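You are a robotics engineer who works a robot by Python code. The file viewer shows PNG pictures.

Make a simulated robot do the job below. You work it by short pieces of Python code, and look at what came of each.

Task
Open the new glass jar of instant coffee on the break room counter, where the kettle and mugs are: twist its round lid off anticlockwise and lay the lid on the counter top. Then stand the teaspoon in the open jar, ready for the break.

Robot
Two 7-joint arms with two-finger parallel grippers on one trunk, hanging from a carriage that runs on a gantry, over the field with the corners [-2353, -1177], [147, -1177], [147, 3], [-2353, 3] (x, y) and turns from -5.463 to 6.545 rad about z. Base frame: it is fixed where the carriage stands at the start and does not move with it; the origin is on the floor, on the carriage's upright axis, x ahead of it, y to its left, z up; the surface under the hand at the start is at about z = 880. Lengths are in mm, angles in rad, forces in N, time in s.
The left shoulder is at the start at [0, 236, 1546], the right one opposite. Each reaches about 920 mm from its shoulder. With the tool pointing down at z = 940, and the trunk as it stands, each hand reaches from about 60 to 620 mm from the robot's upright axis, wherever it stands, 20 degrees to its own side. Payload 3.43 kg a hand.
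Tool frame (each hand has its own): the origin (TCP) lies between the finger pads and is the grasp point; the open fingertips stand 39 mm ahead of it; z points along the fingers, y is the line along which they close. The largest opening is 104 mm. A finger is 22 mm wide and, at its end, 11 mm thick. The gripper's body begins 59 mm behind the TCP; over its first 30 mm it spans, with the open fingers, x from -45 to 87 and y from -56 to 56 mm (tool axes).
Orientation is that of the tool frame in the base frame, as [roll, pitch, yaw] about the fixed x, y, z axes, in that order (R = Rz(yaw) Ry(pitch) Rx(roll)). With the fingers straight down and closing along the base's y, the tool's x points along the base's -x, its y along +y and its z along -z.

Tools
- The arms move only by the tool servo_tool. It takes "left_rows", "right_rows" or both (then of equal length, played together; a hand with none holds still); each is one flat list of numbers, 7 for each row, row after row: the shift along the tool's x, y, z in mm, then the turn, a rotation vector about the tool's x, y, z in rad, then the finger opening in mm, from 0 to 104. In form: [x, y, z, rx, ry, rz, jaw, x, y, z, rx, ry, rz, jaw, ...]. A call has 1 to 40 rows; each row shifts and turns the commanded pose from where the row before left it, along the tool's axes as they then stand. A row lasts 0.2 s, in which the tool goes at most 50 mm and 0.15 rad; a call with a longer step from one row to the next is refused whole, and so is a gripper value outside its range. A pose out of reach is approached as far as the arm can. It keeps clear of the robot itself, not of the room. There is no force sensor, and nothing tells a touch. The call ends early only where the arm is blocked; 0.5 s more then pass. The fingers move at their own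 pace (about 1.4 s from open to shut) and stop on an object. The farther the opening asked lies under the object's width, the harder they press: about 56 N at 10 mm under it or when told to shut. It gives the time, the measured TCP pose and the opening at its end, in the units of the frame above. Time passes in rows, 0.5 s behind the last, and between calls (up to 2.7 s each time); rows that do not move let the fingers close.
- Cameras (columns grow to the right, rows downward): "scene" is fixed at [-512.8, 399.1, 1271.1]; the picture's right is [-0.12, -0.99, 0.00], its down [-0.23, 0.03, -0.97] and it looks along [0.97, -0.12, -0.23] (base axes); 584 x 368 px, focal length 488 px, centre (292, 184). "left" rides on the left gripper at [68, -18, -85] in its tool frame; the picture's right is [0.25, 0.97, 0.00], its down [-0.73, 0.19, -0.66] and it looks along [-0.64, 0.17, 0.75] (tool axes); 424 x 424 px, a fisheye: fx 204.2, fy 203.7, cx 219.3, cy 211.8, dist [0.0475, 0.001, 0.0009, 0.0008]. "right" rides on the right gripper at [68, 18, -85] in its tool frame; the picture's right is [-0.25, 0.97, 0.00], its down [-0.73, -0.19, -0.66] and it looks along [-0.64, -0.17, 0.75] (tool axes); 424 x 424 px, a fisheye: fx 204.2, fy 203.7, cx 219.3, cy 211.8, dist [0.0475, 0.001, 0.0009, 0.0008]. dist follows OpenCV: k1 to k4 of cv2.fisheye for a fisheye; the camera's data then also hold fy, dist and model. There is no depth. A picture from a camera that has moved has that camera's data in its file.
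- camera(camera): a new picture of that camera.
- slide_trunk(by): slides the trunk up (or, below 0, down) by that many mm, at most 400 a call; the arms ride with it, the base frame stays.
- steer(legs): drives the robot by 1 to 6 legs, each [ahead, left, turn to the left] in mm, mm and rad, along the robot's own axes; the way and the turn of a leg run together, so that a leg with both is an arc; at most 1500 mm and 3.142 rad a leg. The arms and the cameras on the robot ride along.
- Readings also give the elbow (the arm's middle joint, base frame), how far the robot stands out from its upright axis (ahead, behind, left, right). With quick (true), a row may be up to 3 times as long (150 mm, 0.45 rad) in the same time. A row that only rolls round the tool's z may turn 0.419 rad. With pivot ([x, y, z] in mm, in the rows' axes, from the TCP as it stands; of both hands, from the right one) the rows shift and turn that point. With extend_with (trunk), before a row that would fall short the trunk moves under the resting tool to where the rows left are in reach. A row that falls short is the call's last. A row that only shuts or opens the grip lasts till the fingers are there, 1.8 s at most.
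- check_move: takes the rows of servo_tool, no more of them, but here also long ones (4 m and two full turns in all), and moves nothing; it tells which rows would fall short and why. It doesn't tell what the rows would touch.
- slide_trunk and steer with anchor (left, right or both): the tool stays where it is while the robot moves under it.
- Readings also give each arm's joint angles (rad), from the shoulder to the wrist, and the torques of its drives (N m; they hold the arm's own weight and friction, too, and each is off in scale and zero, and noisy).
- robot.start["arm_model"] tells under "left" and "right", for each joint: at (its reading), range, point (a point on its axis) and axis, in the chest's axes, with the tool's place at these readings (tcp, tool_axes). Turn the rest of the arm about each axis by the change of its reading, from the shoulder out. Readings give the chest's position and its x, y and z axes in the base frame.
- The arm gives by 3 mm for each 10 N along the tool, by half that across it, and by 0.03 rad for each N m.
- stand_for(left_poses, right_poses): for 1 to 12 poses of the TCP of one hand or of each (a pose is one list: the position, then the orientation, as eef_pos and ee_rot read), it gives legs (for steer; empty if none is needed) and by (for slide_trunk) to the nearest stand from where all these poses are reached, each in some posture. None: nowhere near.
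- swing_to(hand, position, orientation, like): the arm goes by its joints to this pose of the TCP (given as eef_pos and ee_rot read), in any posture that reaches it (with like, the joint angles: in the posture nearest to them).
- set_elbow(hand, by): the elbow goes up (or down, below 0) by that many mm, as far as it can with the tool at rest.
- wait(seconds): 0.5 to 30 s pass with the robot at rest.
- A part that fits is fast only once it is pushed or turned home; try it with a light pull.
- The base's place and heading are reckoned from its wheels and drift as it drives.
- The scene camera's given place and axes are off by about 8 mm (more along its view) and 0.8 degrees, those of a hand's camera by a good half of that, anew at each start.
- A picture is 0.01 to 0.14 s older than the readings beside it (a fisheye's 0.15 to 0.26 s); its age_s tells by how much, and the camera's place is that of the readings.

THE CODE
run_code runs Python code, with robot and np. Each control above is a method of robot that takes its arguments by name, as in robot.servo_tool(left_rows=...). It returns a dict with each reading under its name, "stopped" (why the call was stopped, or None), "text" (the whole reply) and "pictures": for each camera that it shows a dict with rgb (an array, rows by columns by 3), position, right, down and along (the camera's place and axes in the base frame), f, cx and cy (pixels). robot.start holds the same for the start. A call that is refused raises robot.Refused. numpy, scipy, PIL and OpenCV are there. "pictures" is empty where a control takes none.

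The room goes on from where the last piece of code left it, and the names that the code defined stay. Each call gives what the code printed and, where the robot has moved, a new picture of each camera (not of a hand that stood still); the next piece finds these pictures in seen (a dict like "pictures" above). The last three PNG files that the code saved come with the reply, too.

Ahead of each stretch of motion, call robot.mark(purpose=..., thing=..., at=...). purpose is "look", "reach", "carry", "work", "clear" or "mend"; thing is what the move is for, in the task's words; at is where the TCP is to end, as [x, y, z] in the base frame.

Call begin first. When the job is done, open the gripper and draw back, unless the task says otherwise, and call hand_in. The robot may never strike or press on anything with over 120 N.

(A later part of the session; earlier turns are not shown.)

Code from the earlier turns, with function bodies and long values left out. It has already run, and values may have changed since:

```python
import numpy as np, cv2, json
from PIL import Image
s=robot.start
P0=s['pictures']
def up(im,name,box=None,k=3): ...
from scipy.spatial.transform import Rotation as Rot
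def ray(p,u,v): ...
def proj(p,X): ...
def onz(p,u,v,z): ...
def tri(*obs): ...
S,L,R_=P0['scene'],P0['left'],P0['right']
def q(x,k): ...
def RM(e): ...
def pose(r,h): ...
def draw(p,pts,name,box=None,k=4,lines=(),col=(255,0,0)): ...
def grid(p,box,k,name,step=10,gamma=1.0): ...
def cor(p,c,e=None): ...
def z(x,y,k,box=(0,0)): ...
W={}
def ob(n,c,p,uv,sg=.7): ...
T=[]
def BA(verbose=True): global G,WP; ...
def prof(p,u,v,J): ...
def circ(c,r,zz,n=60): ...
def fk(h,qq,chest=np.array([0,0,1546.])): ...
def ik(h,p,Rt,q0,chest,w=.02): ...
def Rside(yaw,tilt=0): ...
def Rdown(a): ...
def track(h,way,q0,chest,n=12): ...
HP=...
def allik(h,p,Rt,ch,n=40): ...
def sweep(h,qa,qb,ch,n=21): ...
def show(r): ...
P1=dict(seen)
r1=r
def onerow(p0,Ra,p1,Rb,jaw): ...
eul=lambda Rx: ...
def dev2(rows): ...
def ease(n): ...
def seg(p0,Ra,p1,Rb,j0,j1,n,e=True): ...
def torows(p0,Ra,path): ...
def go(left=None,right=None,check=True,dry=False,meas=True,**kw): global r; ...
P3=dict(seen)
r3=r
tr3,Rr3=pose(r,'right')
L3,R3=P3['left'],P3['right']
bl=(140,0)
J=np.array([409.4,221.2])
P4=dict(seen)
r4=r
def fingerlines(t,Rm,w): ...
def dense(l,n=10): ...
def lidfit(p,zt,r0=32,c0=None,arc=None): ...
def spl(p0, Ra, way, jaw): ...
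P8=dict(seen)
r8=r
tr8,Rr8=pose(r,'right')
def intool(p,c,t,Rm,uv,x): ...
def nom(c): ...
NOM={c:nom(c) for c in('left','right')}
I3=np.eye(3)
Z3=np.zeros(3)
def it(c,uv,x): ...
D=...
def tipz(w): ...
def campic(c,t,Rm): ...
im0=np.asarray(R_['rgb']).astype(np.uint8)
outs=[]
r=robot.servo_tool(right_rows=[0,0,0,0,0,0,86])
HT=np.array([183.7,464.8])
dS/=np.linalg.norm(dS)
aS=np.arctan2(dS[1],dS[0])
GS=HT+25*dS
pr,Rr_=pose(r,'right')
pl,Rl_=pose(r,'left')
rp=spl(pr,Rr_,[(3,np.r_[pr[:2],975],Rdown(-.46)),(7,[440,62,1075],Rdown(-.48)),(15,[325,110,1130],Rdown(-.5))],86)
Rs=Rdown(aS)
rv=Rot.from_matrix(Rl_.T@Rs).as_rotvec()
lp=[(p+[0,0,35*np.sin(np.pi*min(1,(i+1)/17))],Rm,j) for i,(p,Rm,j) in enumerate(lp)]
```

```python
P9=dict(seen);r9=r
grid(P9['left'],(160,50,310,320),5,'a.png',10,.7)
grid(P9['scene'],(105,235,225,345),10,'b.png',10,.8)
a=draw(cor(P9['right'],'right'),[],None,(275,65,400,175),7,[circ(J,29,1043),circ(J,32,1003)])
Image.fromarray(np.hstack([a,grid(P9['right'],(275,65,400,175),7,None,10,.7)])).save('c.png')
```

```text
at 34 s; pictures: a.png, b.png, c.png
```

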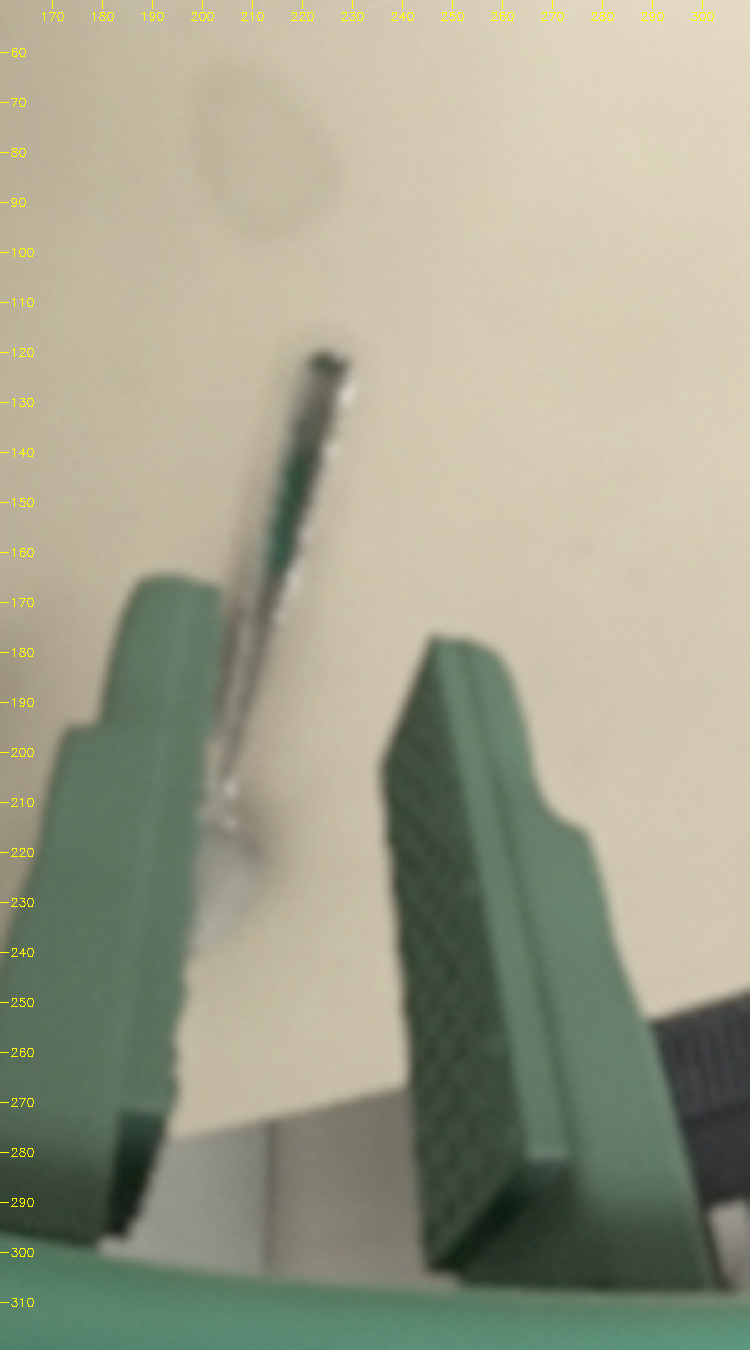

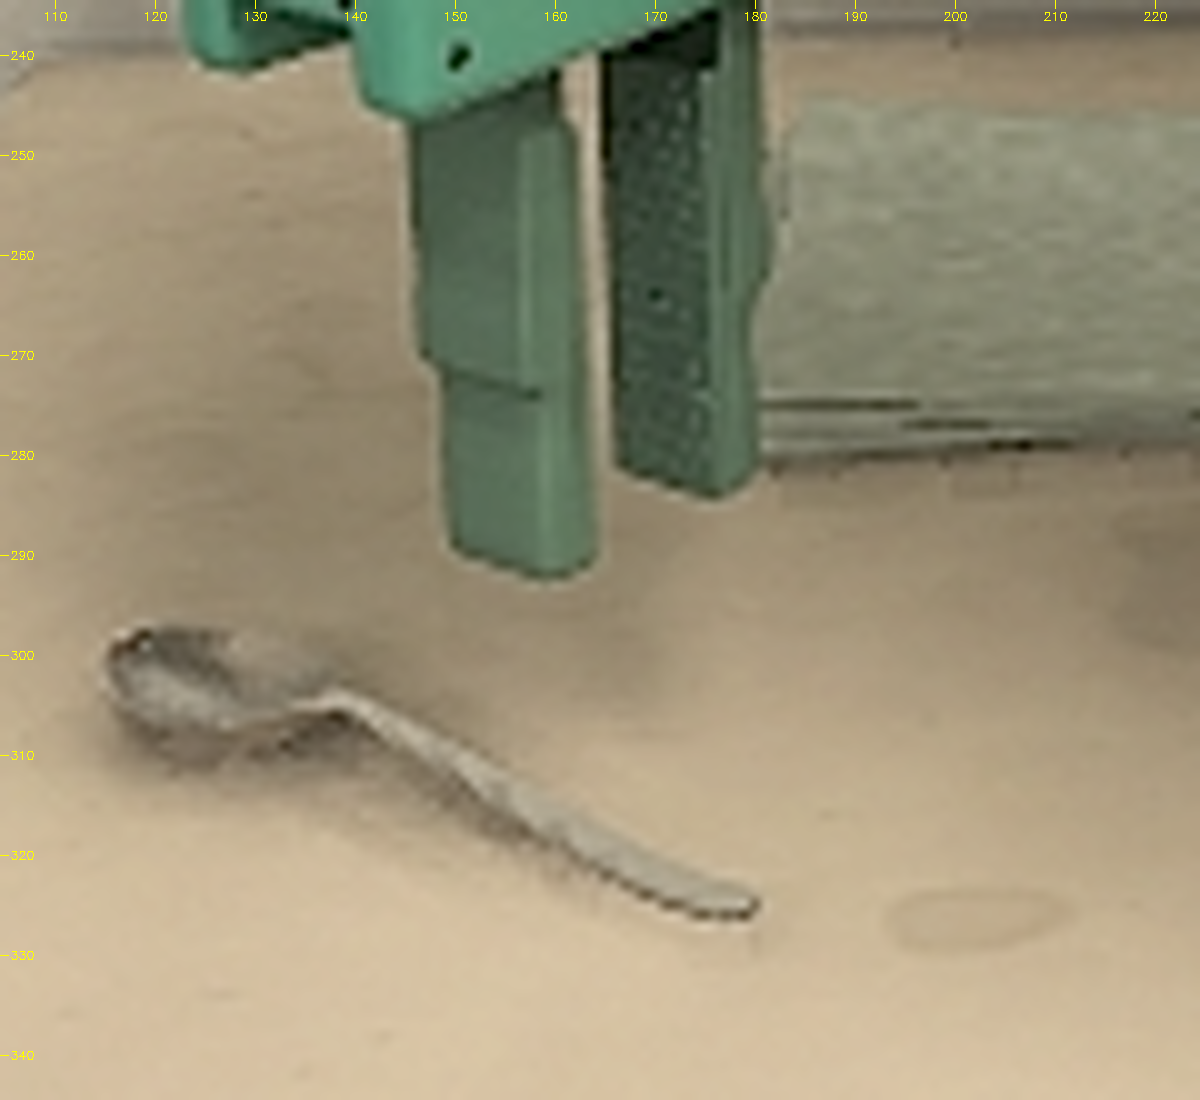

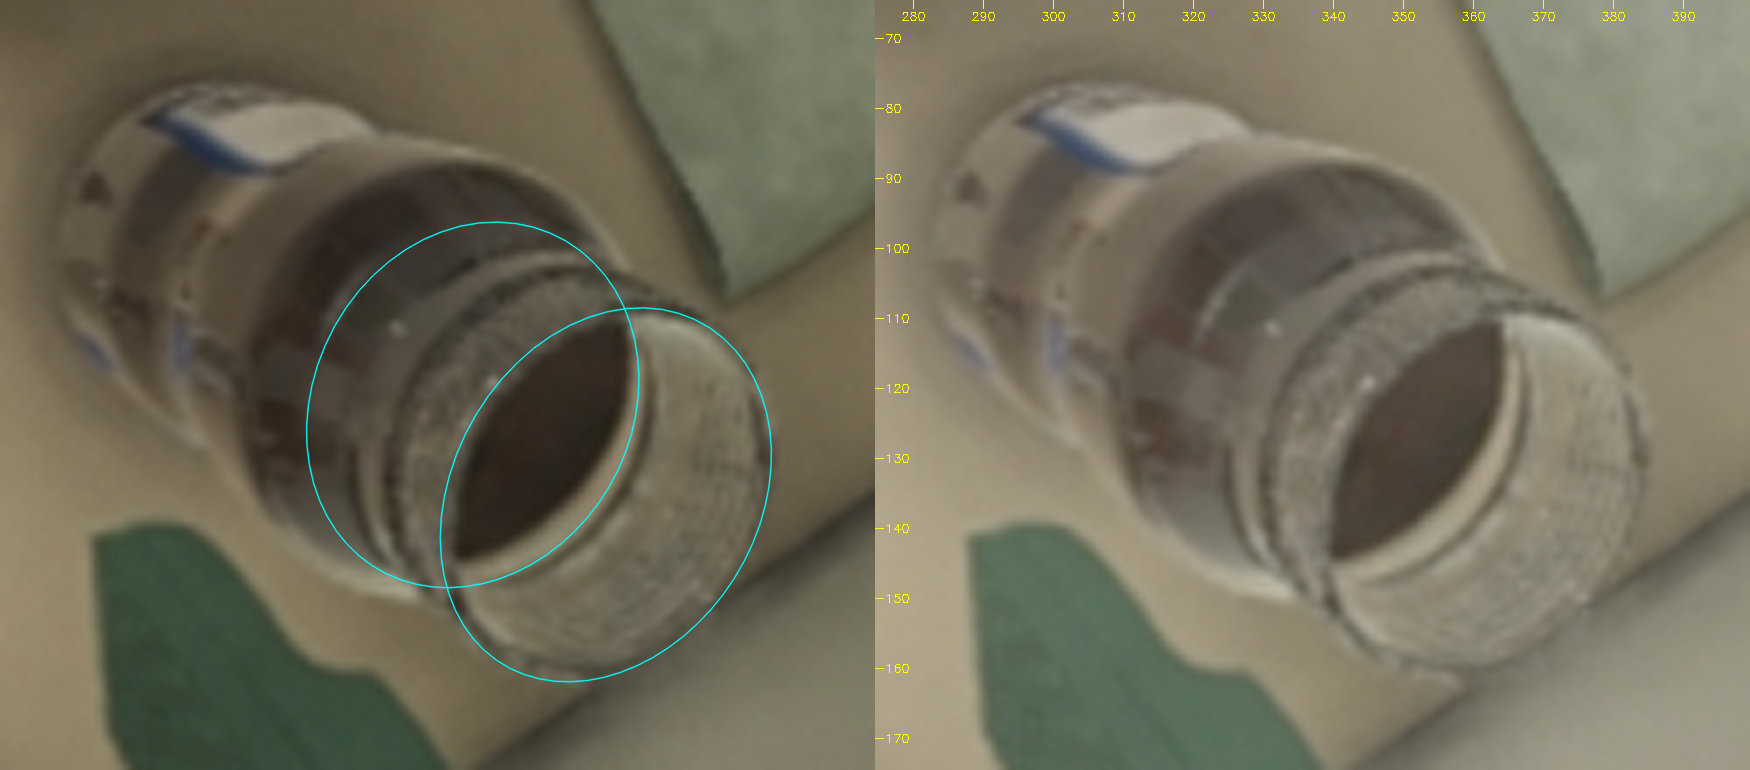

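```python
b=(160,50)
print([it('left',z(*xy,5,b),sx*10.3).tolist() for xy,sx in(((221,587),1),((432,635),1),((381,765),-1),((167,1112),1),((525,1155),1),((428,1270),-1))])
tl9,Rl9=pose(r9,'left');S9=P9['scene'];L9=P9['left'];bs=(105,235)
print('scene tips',intool(S9,'scene',tl9,Rl9,z(616,465,10,bs),-10.3),intool(S9,'scene',tl9,Rl9,z(712,498,10,bs),10.3))
T[-2:]=[('left',L3,(tr3,Rr3),(lambda g,sx=sx:np.array([sx*g[0],-(g[1]-8),g[2]-3.3])),z(*uv,5,bl),.8) for uv,sx in(((531,130),-1),((634,158),1))]
T.append(('scene',S9,(tl9,Rl9),lambda g:np.array([g[4],g[5],g[6]]),z(459,56,10,bs),.4))
T.append(('scene',P8['scene'],(tr8,Rr8),lambda g:np.array([g[4],-g[5],g[6]]),z(573,152,10,(350,190)),.4))
ob('stain','left',L9,z(265,150,5,b),.8);ob('htip','left',L9,z(327,352,5,b),.7)
W['htip'][0]=('scene',S,np.array(z(752,912,10,bs)),.8)
ob('c2','left',L9,(101.5,205),1.5)
BA()
Lc9=cor(L9,'left');Sc9=cor(S9,'scene')
# handle centre line: plane from left cam, heights from scene
o1,d1=ray(Lc9,*z(327,365,5,b));o2,d2=ray(Lc9,*z(228,790,5,b));n=np.cross(d1,d2)
for xy in((745,905),(700,895),(650,875),(600,850),(550,822),(500,792),(450,760),(400,728),(340,700),(230,672),(115,650)):
    o,d=ray(Sc9,*z(*xy,10,bs));X=o+d*((o1-o)@n)/(d@n);print(xy,X.round(1),'tool',(Rl9.T@(X-tl9)).round(1))
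```

```text
[[10.3, -11.9, 25.6], [10.3, 14.3, 25.7], [-10.3, 14.2, 25.1], [10.3, -11.5, -44.6], [10.3, 14.2, -44.5], [-10.3, 14.4, -44.6]]
scene tips [-10.3 -12.7  25.8] [ 10.3 -12.4  26.1]
scene [ 6.6 -2.4  2.7] [-0.43  0.77 -1.14]
left [ 0.1 -3.8  3.1] [ 0.12  0.04 -0.04]
right [-4.   1.9  0.9] [-0.14  0.15 -0.05]
g [ 10.3  53.1  38.9 -30.5  23.8  46.9 -69.2] cost 37.64070886870825
lid [ 409.3  221.2 1045.9] [0.4 0.4 0.9]
htip [183.6 463.5 881.8] [0.7 0.8 1.8]
bowl [254.4 555.8 889.1] [1.7 1.5 2. ]
stain [181.  429.6 879.7] [0.9 0.7 1.6]
c1 [356.  336.2 886.8] [1.3 1.  2.4]
c2 [347.8 487.8 881. ] [1.8 1.3 2.1]
c3 [490.6 482.7 898.9] [2.5 1.9 2.9]
c4 [499.2 337.5 885.9] [2.1 1.4 2.7]
red [243.  215.4 974.8] [2.4 1.2 1.6]
white [293.3  69.  975.8] [2.9 1.7 1.8]
cable [ 566.2 -248.5  883.6] [4.7 4.  4.1]
plug [ 572.4 -247.  1108.8] [3.  3.8 2.9]
sock1 [ 591.  -207.9 1098.7] [2.6 2.8 2.4]
sock2 [ 592.7 -205.5 1181. ] [2.7 3.1 2. ]
sock3 [ 591.2 -289.9 1180.7] [3.3 4.3 2.6]
('stain', 'left', array([-1.3,  0.6]))
('c3', 'right', array([ 1.3, -2.8]))
('red', 'left', array([-1.5, -0.3]))
(array([ 10., -53., -31.]), 'left', array([1.4, 0.1]))
(array([-10., -45.,  36.]), 'left', array([-1. , -1.8]))
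(array([ 10., -45.,  36.]), 'left', array([-1.6, -1.4]))
(745, 905) [185.5 466.2 882. ] tool [24.6 -2.  84.8]
(700, 895) [190.6 473.5 881.2] tool [15.7 -1.5 85.6]
(650, 875) [196.5 481.6 881.7] tool [ 5.6 -1.1 85.1]
(600, 850) [202.5 489.9 883.1] tool [-4.6 -0.7 83.7]
(550, 822) [208.7 498.2 885. ] tool [-14.9  -0.4  81.8]
(500, 792) [214.9 506.6 887.2] tool [-25.4  -0.2  79.6]
(450, 760) [221.3 515.1 889.8] tool [-36.    0.1  77. ]
(400, 728) [227.7 523.7 892.4] tool [-46.7   0.3  74.4]
(340, 700) [235.3 534.2 893.9] tool [-59.7   0.8  72.9]
(230, 672) [249.3 554.  892.6] tool [-83.9   2.   74.2]
(115, 650) [264.3 575.4 889.9] tool [-110.     3.4   76.9]
at 34 s; pictures: none, as the robot has not moved
```

```python
def tipz(w): return 39.3-0.171*(104-w)
print([it('left',z(*xy,5,b),sx*10.3).tolist() for xy,sx in(((221,587),1),((432,635),1))])
aS=.938;Rs=Rdown(aS);GS=np.array([204.1,490.2])
pl,Rl_=pose(r,'left')
lp=spl(pl,Rl_,[(3,np.r_[GS,930],Rs),(5,np.r_[GS,912],Rs),(7,np.r_[GS,906.5],Rs)],19)
robot.mark(purpose='reach',thing='teaspoon',at=[204,490,903])
go(left=lp)
```

```text
[[10.3, -12.0, 26.7], [10.3, 14.3, 26.8]]
every row is in reach
left err [ 1.1 -0.7 -0.2] [-0.002  0.001 -0.   ]
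stopped None t 35.6 chest [0.3, 0.3, 1456.3]
left [205.2, 489.5, 906.3] [3.142, -0.002, -2.204] 18.5 q [0.892, -0.442, 0.321, 1.723, 0.641, -1.958, 0.686] tq [-1.17, 6.65, 10.0, 9.91, 0.06, -0.01, 0.01] el [-33.9, 196.2, 1144.2]
right [323.5, 112.2, 1129.6] [3.137, -0.002, 2.641] 86.0 q [-0.817, -0.133, 0.929, 1.239, 1.953, 2.749, -3.014] tq [3.34, 22.44, 17.93, 9.46, -0.2, 0.35, 0.32] el [82.6, -148.1, 1209.4]
at 36 s; pictures: scene, left
```

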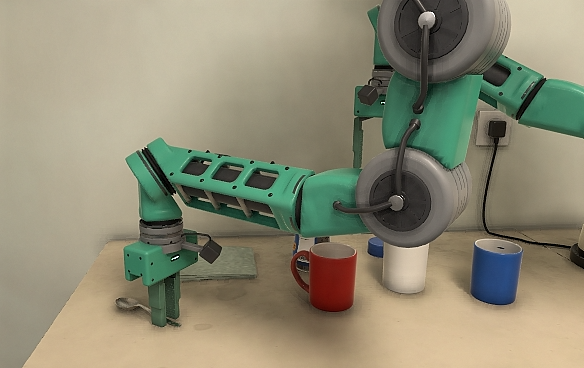

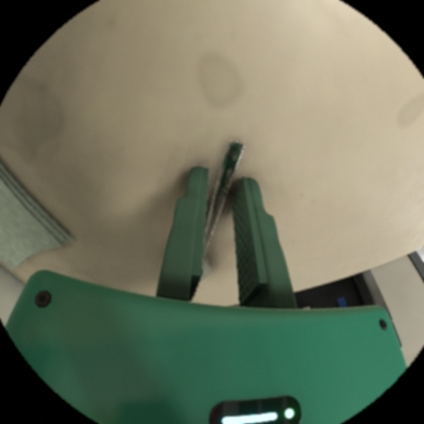

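```python
P10=dict(seen);r10=r
tl10,Rl10=pose(r,'left')
grid(P10['left'],(170,40,290,280),5,'a.png',10,.7)
grid(P10['scene'],(105,275,225,345),12,'b.png',10,.8)
```

```text
at 36 s; pictures: a.png, b.png
```

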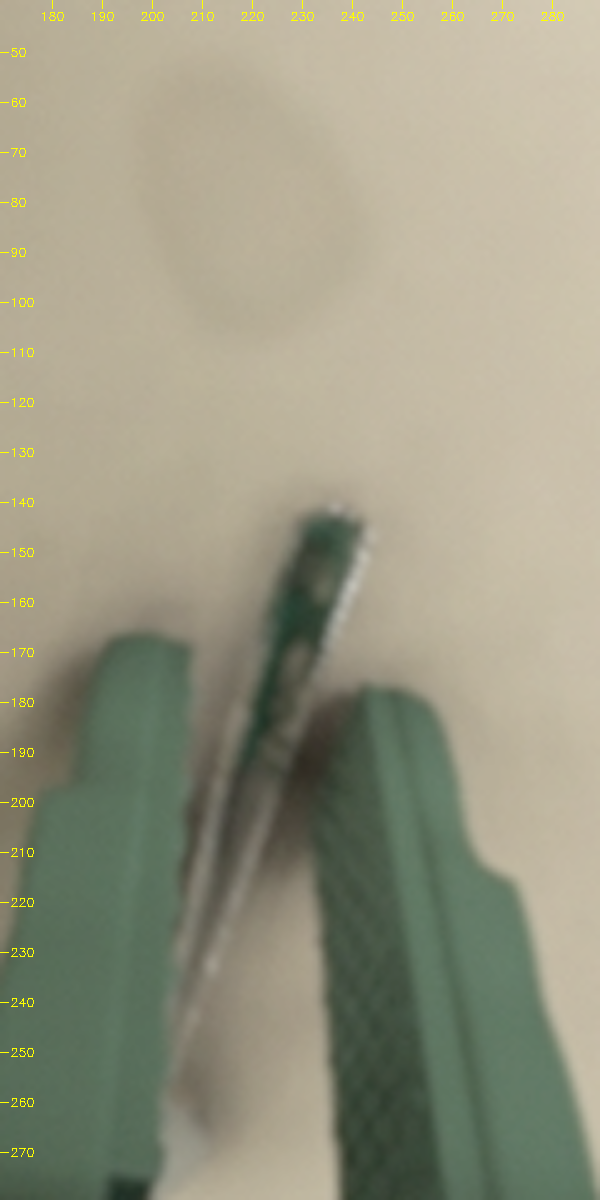

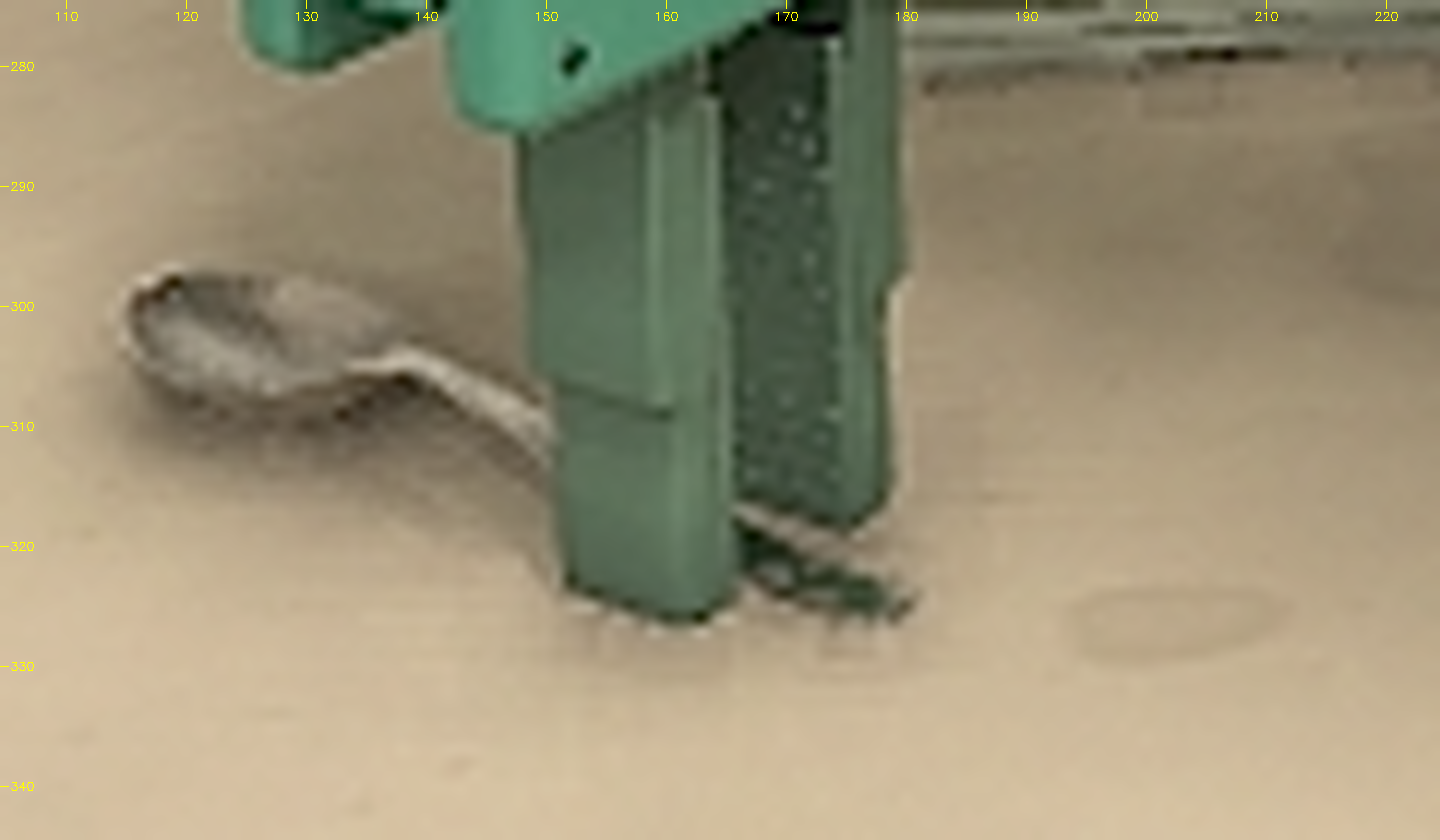

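```python
robot.mark(purpose='reach',thing='teaspoon',at=[205,490,902])
r=robot.servo_tool(left_rows=[0,0,3.3,0,0,0,19, 0,0,1.5,0,0,0,0, 0,0,0,0,0,0,0, 0,0,0,0,0,0,0]);show(r)
rG=r;PG={c:robot.camera(camera=c)['pictures'][c] for c in('left','scene')}
if r['left_gripper_width']>3:
    robot.mark(purpose='carry',thing='teaspoon',at=[403,235,1150])
    r=robot.servo_tool(left_rows=[0,0,-8,0,0,0,0, 0,0,-18,0,0,0,0, 0,0,-22,0,0,0,0, 0,0,-12,0,0,0,0]);show(r)
```

```text
stopped None t 36.8 chest [0.4, 0.3, 1456.3]
left [205.0, 488.8, 903.0] [3.142, 0.0, -2.204] 8.9 q [0.892, -0.44, 0.316, 1.719, 0.634, -1.944, 0.677] tq [-0.2, 5.06, 8.94, 8.1, -0.06, -0.07, 0.01] el [-35.2, 195.5, 1143.9]
right [323.7, 112.2, 1129.6] [3.137, -0.002, 2.641] 86.0 q [-0.817, -0.133, 0.927, 1.239, 1.953, 2.747, -3.014] tq [3.01, 21.72, 18.2, 9.04, -0.27, 0.37, 0.31] el [82.6, -148.1, 1209.4]
stopped None t 38.1 chest [0.3, 0.2, 1456.3]
left [203.5, 489.3, 959.2] [3.142, -0.004, -2.204] 8.9 q [0.892, -0.496, 0.421, 1.808, 0.75, -2.155, 0.796] tq [-0.89, 7.43, 11.12, 9.73, 0.2, 0.01, 0.06] el [-32.9, 194.8, 1150.5]
right [323.5, 112.1, 1129.6] [3.137, -0.002, 2.641] 86.0 q [-0.817, -0.133, 0.929, 1.237, 1.953, 2.749, -3.014] tq [2.91, 21.84, 17.86, 9.43, -0.28, 0.34, 0.32] el [82.6, -148.1, 1209.4]
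at 38 s; pictures: scene, left
```

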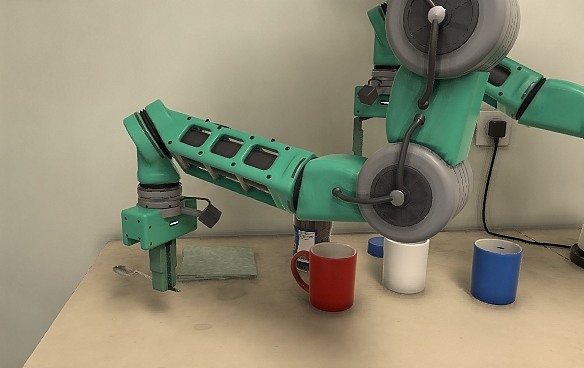

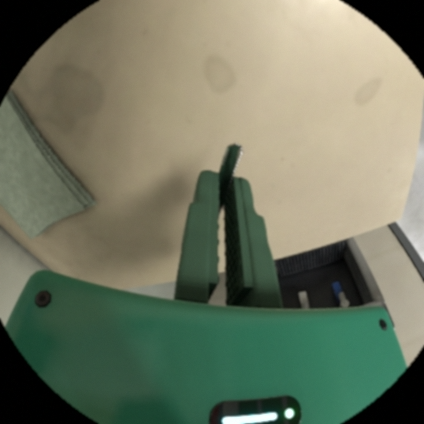

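```python
P11=dict(seen);r11=r
tl11,Rl11=pose(r,'left')
SP=np.array([[33,0,21],[10,0,21],[-20,0,16],[-53,0,9],[-78,0,10],[-103,0,13.]])
draw(cor(P11['scene'],'scene'),SP@Rl11.T+tl11,'a.png',(100,235,200,305),12)
def inplane(p,c,t,Rm,uv):
    o,d=ray(cor(p,c),*uv);o=Rm.T@(o-t);d=Rm.T@d;return (o-d*o[1]/d[1]).round(1)
for yaw in(-1.3,-1.15,-.95,-.75):
  for tilt in (0,):
    Ri=Rside(yaw,tilt);top=np.r_[J,1165]-14*Ri[:,2]*[1,1,0]
    lp=seg(tl11,Rl11,top,Ri,0,0,16)+seg(top,Ri,top-[0,0,100],Ri,0,0,5)
    print(yaw,tilt,np.linalg.norm(Rot.from_matrix(Rl11.T@Ri).as_rotvec()).round(2),end=' ');go(left=lp,dry=True)
```

```text
-1.3 0 1.76 every row is in reach
-1.15 0 1.82 every row is in reach
-0.95 0 1.92 every row is in reach
-0.75 0 2.03 every row is in reach
at 38 s; pictures: scene, a.png
```

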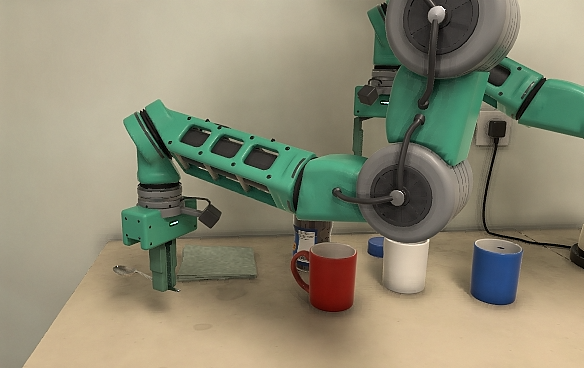

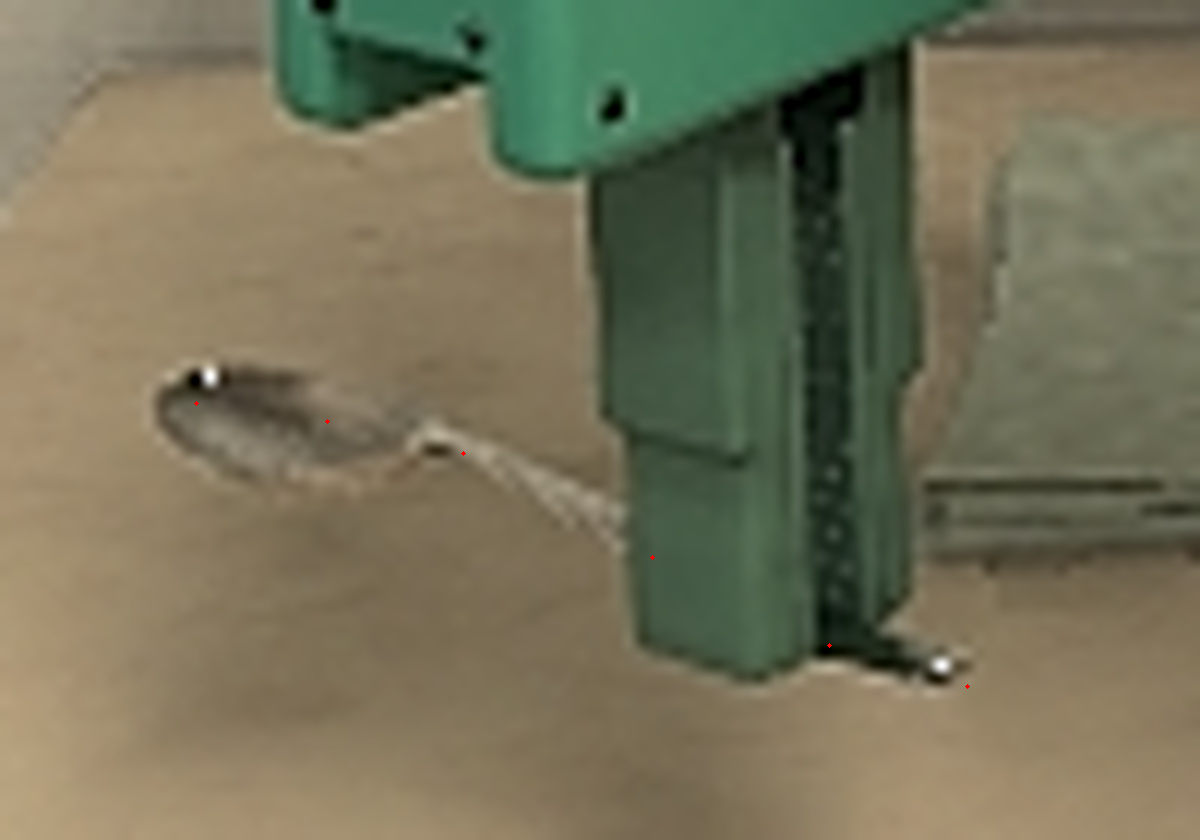

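```python
SP=np.array([[33,0,20],[10,0,20],[-20,0,15],[-53,0,8.5],[-80,0,10],[-80,15,10],[-80,-15,10],[-105,0,12.]])
Ri=Rside(-1.15);xy=J-12*Ri[:2,2]
rv=Rot.from_matrix(Rl11.T@Ri).as_rotvec()
def Rf(t): return Rl11@Rot.from_rotvec(rv*t).as_matrix()
lp=spl(tl11,Rl11,[(5,[235,455,1055],Rf(.29)),(10,[315,360,1145],Rf(.66)),(15,[388,258,1172],Rf(.97)),(17,np.r_[xy+[-1,2],1168],Ri),(19,np.r_[xy,1152],Ri),(23,np.r_[xy,1118],Ri)],0)
RH=np.array([[x,y,zz] for x in(-11,11) for y in(-58,58) for zz in np.linspace(-59,36,6)]+[[x,y,zz] for x in(-25,25) for y in(-56,56) for zz in(-59,-90,-120)]+[[87,30,-70],[87,30,-100]],float)@pose(r,'right')[1].T+pose(r,'right')[0]
HPc=HP.copy();HPc[:8,1]*=20/66;HPc[:8,2]=np.minimum(HPc[:8,2],23)
for p,Rm,j in lp:
    X=SP@Rm.T+p;Y=np.r_[X,HPc@Rm.T+p]
    print(p.round(),'tip',X[-1].round(),'r',np.linalg.norm(X[-1,:2]-J).round(),'dRight',np.linalg.norm(Y[:,None]-RH[None],axis=2).min().round())
rows=np.array(torows(tl11,Rl11,lp)).reshape(-1,7);print(np.linalg.norm(rows[:,:3],axis=1).max(),np.linalg.norm(rows[:,3:6],axis=1).max())
go(left=lp,dry=True)
```

```text
[205. 487. 966.] tip [266. 573. 951.] r 379.0 dRight 280.0
[210. 482. 984.] tip [267. 568. 961.] r 375.0 dRight 268.0
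[ 217.  474. 1008.] tip [269. 560. 975.] r 367.0 dRight 257.0
[ 226.  465. 1033.] tip [272. 549. 988.] r 356.0 dRight 246.0
[ 235.  455. 1055.] tip [ 275.  536. 1000.] r 342.0 dRight 237.0
[ 247.  442. 1075.] tip [ 282.  518. 1011.] r 323.0 dRight 230.0
[ 262.  424. 1096.] tip [ 292.  494. 1023.] r 297.0 dRight 222.0
[ 280.  403. 1116.] tip [ 304.  465. 1034.] r 265.0 dRight 201.0
[ 298.  381. 1133.] tip [ 318.  434. 1044.] r 231.0 dRight 177.0
[ 315.  360. 1145.] tip [ 331.  403. 1050.] r 198.0 dRight 156.0
[ 331.  339. 1153.] tip [ 343.  372. 1053.] r 164.0 dRight 135.0
[ 347.  317. 1160.] tip [ 356.  338. 1057.] r 128.0 dRight 118.0
[ 363.  295. 1166.] tip [ 370.  304. 1061.] r 92.0 dRight 97.0
[ 377.  275. 1171.] tip [ 382.  275. 1065.] r 60.0 dRight 81.0
[ 388.  258. 1172.] tip [ 393.  252. 1067.] r 35.0 dRight 71.0
[ 398.  243. 1171.] tip [ 403.  234. 1066.] r 14.0 dRight 63.0
[ 403.  234. 1168.] tip [ 408.  223. 1063.] r 2.0 dRight 58.0
[ 404.  233. 1161.] tip [ 409.  222. 1056.] r 1.0 dRight 57.0
[ 404.  232. 1152.] tip [ 409.  221. 1047.] r 0.0 dRight 58.0
[ 404.  232. 1142.] tip [ 409.  221. 1037.] r 0.0 dRight 57.0
[ 404.  232. 1131.] tip [ 409.  221. 1026.] r 0.0 dRight 57.0
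[ 404.  232. 1122.] tip [ 409.  221. 1017.] r 0.0 dRight 57.0
[ 404.  232. 1118.] tip [ 409.  221. 1013.] r 0.0 dRight 57.0
34.15073490427734 0.14170298143533447
left hand would fall short: row 6, 7, 8, 9, 10 (row 6: joint 3, 6 at its end (1 is at the shoulder); short by 4.0 mm and 0.017 rad; another posture of the arm reaches the last pose; with extend_with the robot looks for a place from which the rows are in reach)
at 38 s; pictures: scene
```

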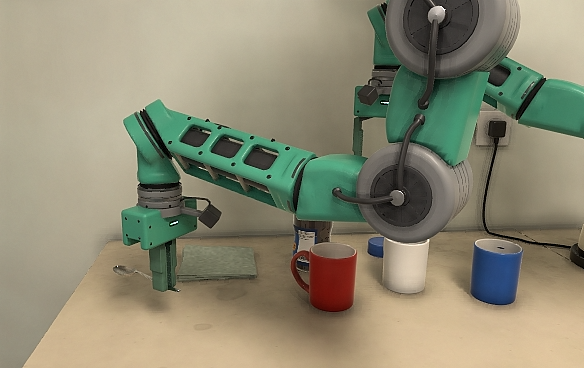

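```python
robot.mark(purpose='carry',thing='teaspoon',at=[404,232,1118])
for z5,z10,z14,x5,x10 in((1025,1105,1160,245,325),(1010,1090,1158,250,335),(1000,1080,1156,255,340)):
    lp=spl(tl11,Rl11,[(5,[x5,455,z5],Rf(.31)),(10,[x10,368,z10],Rf(.68)),(14,[384,283,z14],Rf(.94)),(17,np.r_[xy+[-2,5],1168],Ri),(19,np.r_[xy,1153],Ri),(23,np.r_[xy,1118],Ri)],0)
    tip=np.array([Rm@SP[-1]+p for p,Rm,j in lp]);rr=np.linalg.norm(tip[:,:2]-J,axis=1)
    print([(int(a),int(b)) for a,b in zip(rr,tip[:,2])])
    ok=np.all((rr>65)|(rr<4)|(tip[:,2]>1055))
    t=robot.check_move(left_rows=torows(tl11,Rl11,lp))['text'];print(ok,t[:120])
    if ok and 'every row' in t:
        go(left=lp,check=False);break
```

```text
[(379, 948), (374, 951), (365, 956), (352, 961), (337, 967), (318, 973), (293, 980), (263, 988), (231, 998), (199, 1008), (165, 1020), (128, 1033), (92, 1046), (63, 1054), (39, 1058), (17, 1061), (5, 1063), (1, 1057), (0, 1048), (0, 1038), (0, 1026), (0, 1016), (0, 1013)]
False left hand would fall short: row 8, 9 (row 8: joint 3, 6 at its end (1 is at the shoulder); short by 11.0 mm and 0.052 ra
[(379, 946), (373, 947), (364, 948), (351, 949), (335, 952), (316, 956), (290, 963), (260, 971), (228, 981), (196, 993), (162, 1007), (126, 1025), (92, 1042), (63, 1052), (39, 1057), (17, 1061), (5, 1063), (1, 1057), (0, 1048), (0, 1038), (0, 1026), (0, 1016), (0, 1013)]
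False every row is in reach
[(378, 946), (373, 944), (363, 942), (349, 941), (334, 942), (314, 945), (288, 951), (258, 960), (226, 971), (194, 983), (161, 999), (125, 1019), (92, 1038), (63, 1050), (39, 1056), (17, 1061), (5, 1063), (1, 1057), (0, 1048), (0, 1038), (0, 1026), (0, 1016), (0, 1013)]
False every row is in reach
at 38 s; pictures: scene
```

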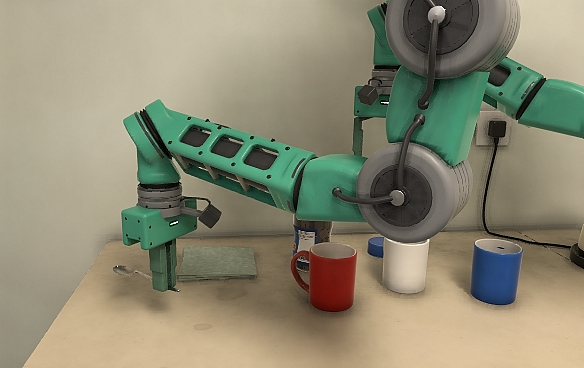

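```python
robot.mark(purpose='carry',thing='teaspoon',at=[404,232,1118])
lp=spl(tl11,Rl11,[(5,[251,455,1007],Rf(.31)),(10,[337,368,1088],Rf(.68)),(14,[384,286,1164],Rf(.95)),(17,np.r_[xy+[-1,3],1171],Ri),(19,np.r_[xy,1156],Ri),(24,np.r_[xy,1118],Ri)],0)
tip=np.array([Rm@SP[-1]+p for p,Rm,j in lp]);rr=np.linalg.norm(tip[:,:2]-J,axis=1)
print([(int(a),int(b)) for a,b in zip(rr,tip[:,2])])
assert np.all((rr>65)|(rr<4)|(tip[:,2]>1057))
go(left=lp)
```

```text
[(379, 946), (373, 946), (364, 946), (350, 947), (335, 949), (316, 953), (290, 959), (259, 968), (227, 979), (195, 991), (162, 1007), (127, 1028), (93, 1047), (65, 1058), (39, 1062), (15, 1064), (3, 1066), (0, 1060), (0, 1051), (0, 1042), (0, 1032), (0, 1022), (0, 1015), (0, 1013)]
every row is in reach
left err [0.3 1.2 0.4] [ 0.    -0.    -0.002]
stopped None t 43.2 chest [-0.2, -0.4, 1444.3]
left [404.8, 233.4, 1118.4] [1.957, -1.571, 0.033] 8.9 q [0.546, -0.799, 1.412, 0.785, 2.262, -2.093, 2.112] tq [-0.86, 7.54, 14.7, 9.58, 1.18, 0.66, -0.02] el [3.6, 238.9, 1221.0]
right [323.5, 112.1, 1129.6] [3.137, -0.002, 2.641] 86.0 q [-0.817, -0.162, 1.026, 1.176, 1.937, 2.766, -3.03] tq [3.24, 22.13, 18.25, 8.8, -0.28, 0.4, 0.26] el [78.5, -146.4, 1208.0]
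at 43 s; pictures: scene, left
```

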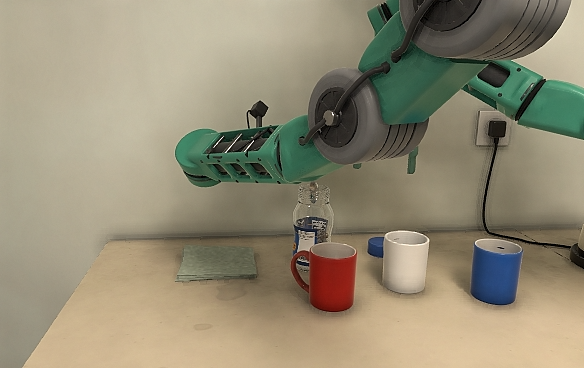

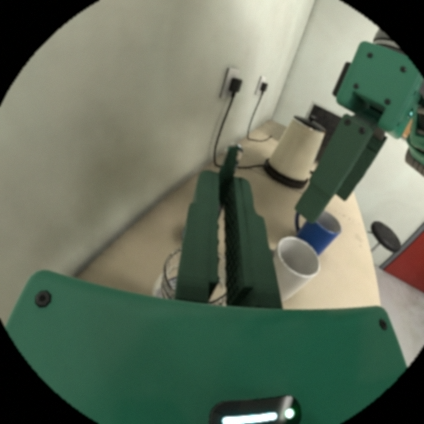

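```python
P12=dict(seen);r12=r
P12['right']=robot.camera(camera='right')['pictures']['right']
tl12,Rl12=pose(r,'left')
Image.fromarray(np.hstack([grid(P9['scene'],(275,165,365,285),8,None,10,.8),grid(P12['scene'],(275,165,365,285),8,None,10,.8)])).save('a.png')
a=draw(cor(P12['right'],'right'),SP@Rl12.T+tl12,None,(270,60,424,200),6)
Image.fromarray(np.hstack([a,grid(P12['right'],(270,60,424,200),6,None,10,.7)])).save('b.png')
Image.fromarray(np.asarray(P12['right']['rgb']).astype(np.uint8)).resize((848,848)).save('c.png')
```

```text
at 43 s; pictures: a.png, b.png, c.png
```

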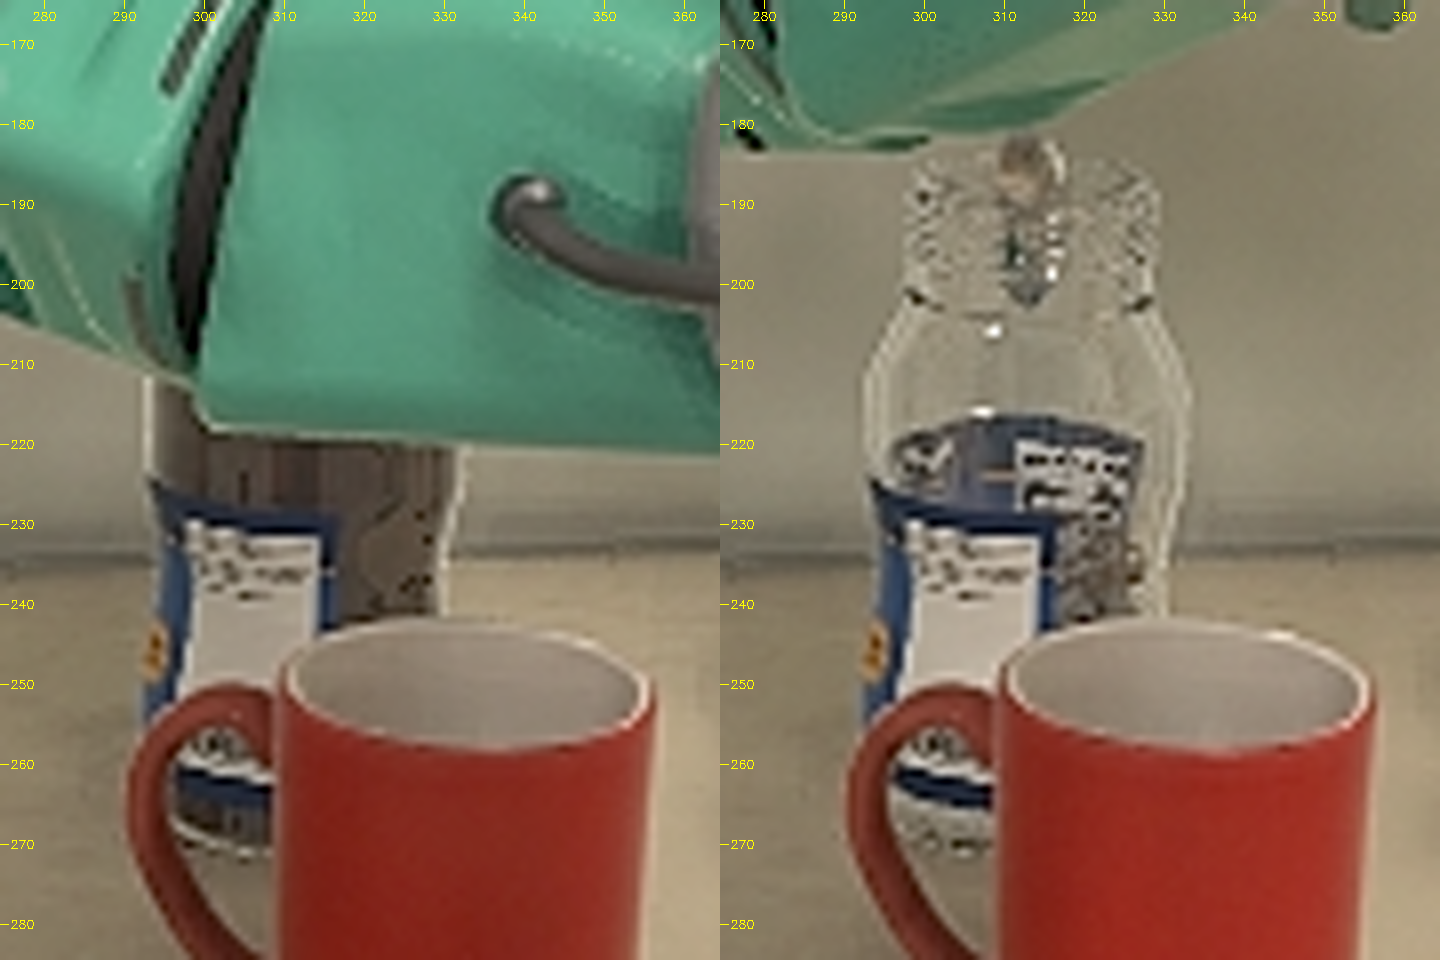

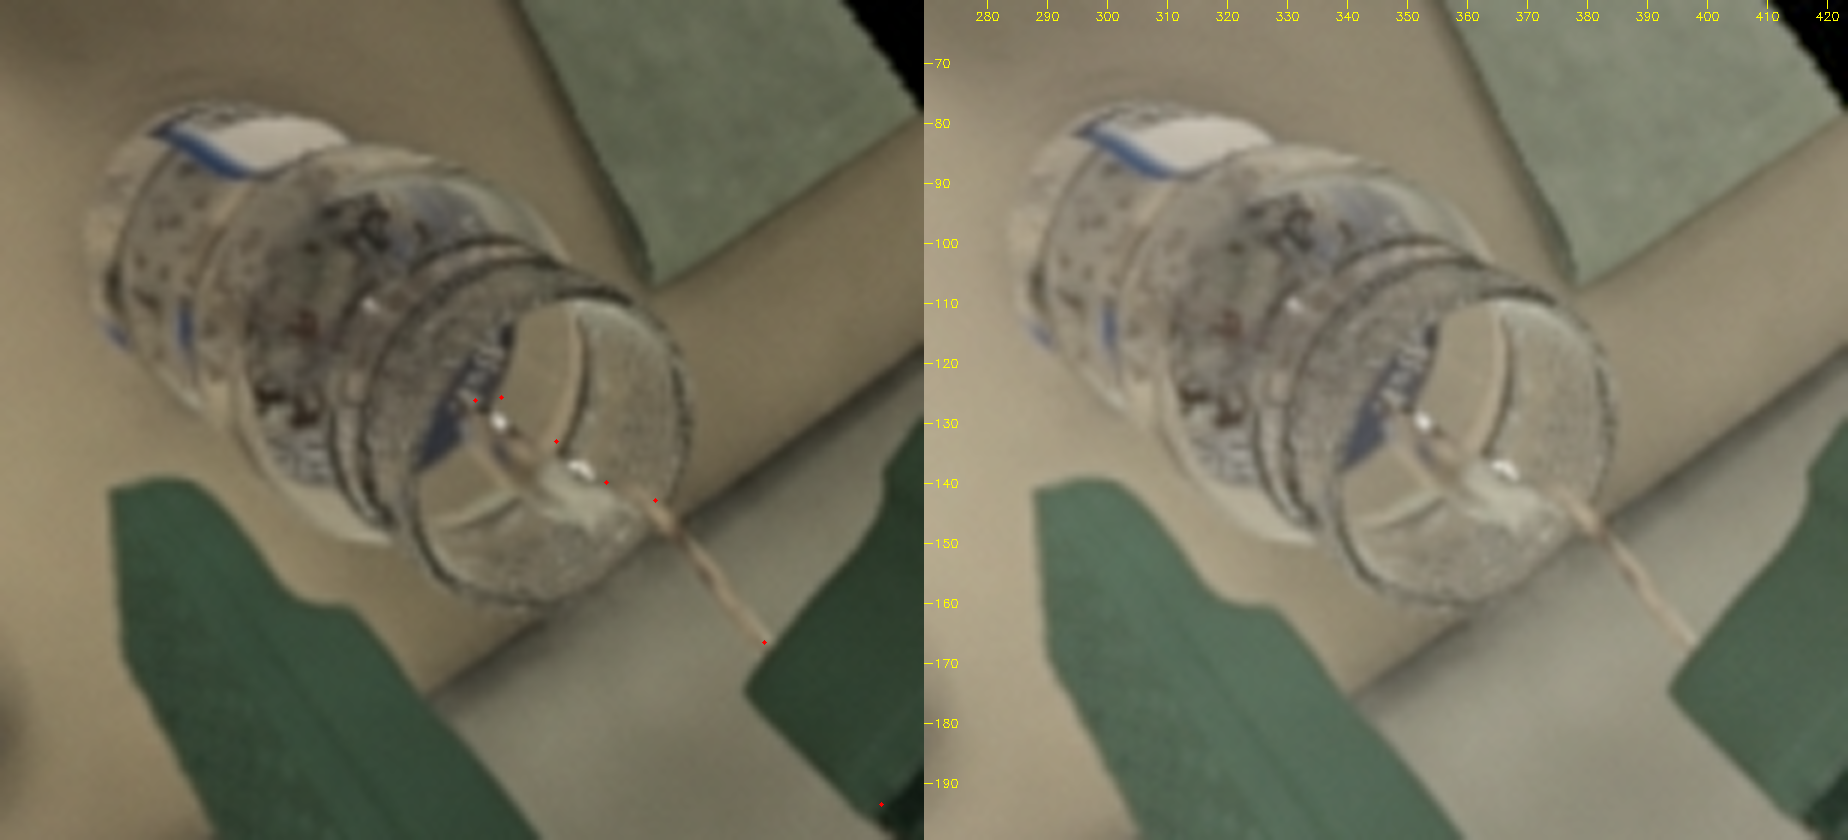

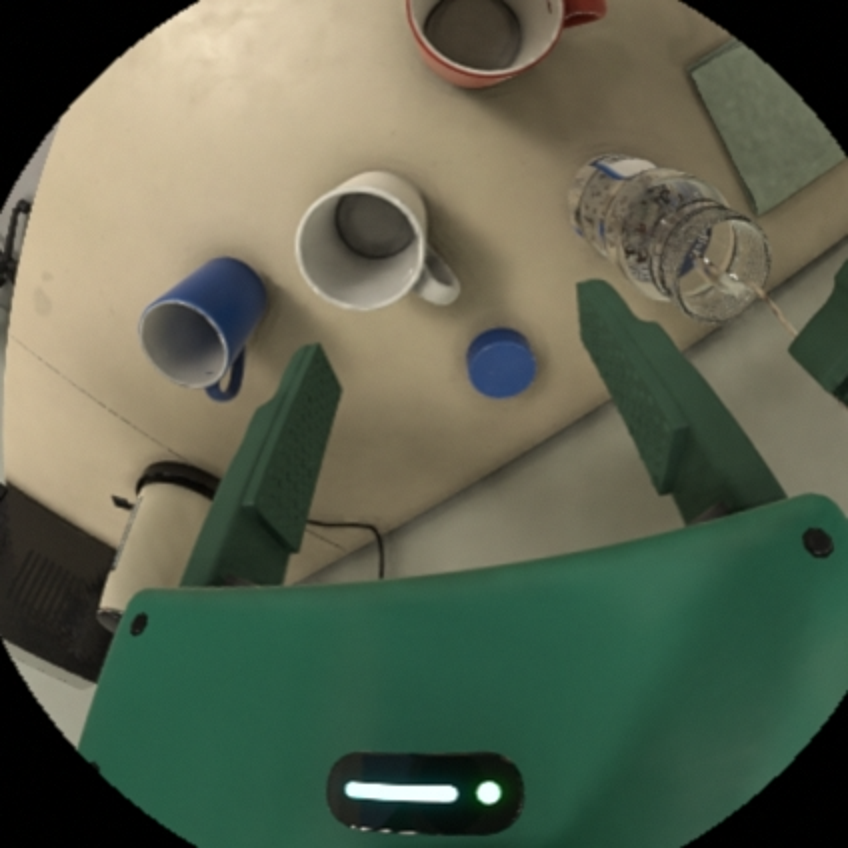

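```python
robot.mark(purpose='carry',thing='teaspoon',at=[404,232,1061])
r=robot.servo_tool(left_rows=[-5,0,0,0,0,0,0]*3);show(r)
P13={c:robot.camera(camera=c)['pictures'][c] for c in('right','scene')}
t_,R__=pose(r,'left')
Image.fromarray(np.hstack([draw(cor(P13['scene'],'scene'),SP@R__.T+t_,None,(275,165,365,285),7),draw(cor(P13['right'],'right'),SP@R__.T+t_,None,(270,60,424,200),6)])).save('a.png')
```

```text
stopped None t 44.1 chest [-0.1, -0.4, 1444.3]
left [406.3, 231.7, 1104.3] [1.718, -1.57, 0.272] 8.9 q [0.545, -0.766, 1.381, 0.756, 2.257, -2.091, 2.08] tq [0.13, 7.22, 14.38, 9.46, 1.2, 0.43, -0.05] el [8.7, 242.2, 1216.0]
right [323.6, 112.2, 1129.6] [3.137, -0.002, 2.641] 86.0 q [-0.817, -0.162, 1.026, 1.176, 1.937, 2.766, -3.03] tq [3.23, 22.12, 18.4, 9.28, -0.29, 0.4, 0.27] el [78.5, -146.4, 1208.0]
at 44 s; pictures: scene, left, a.png
```

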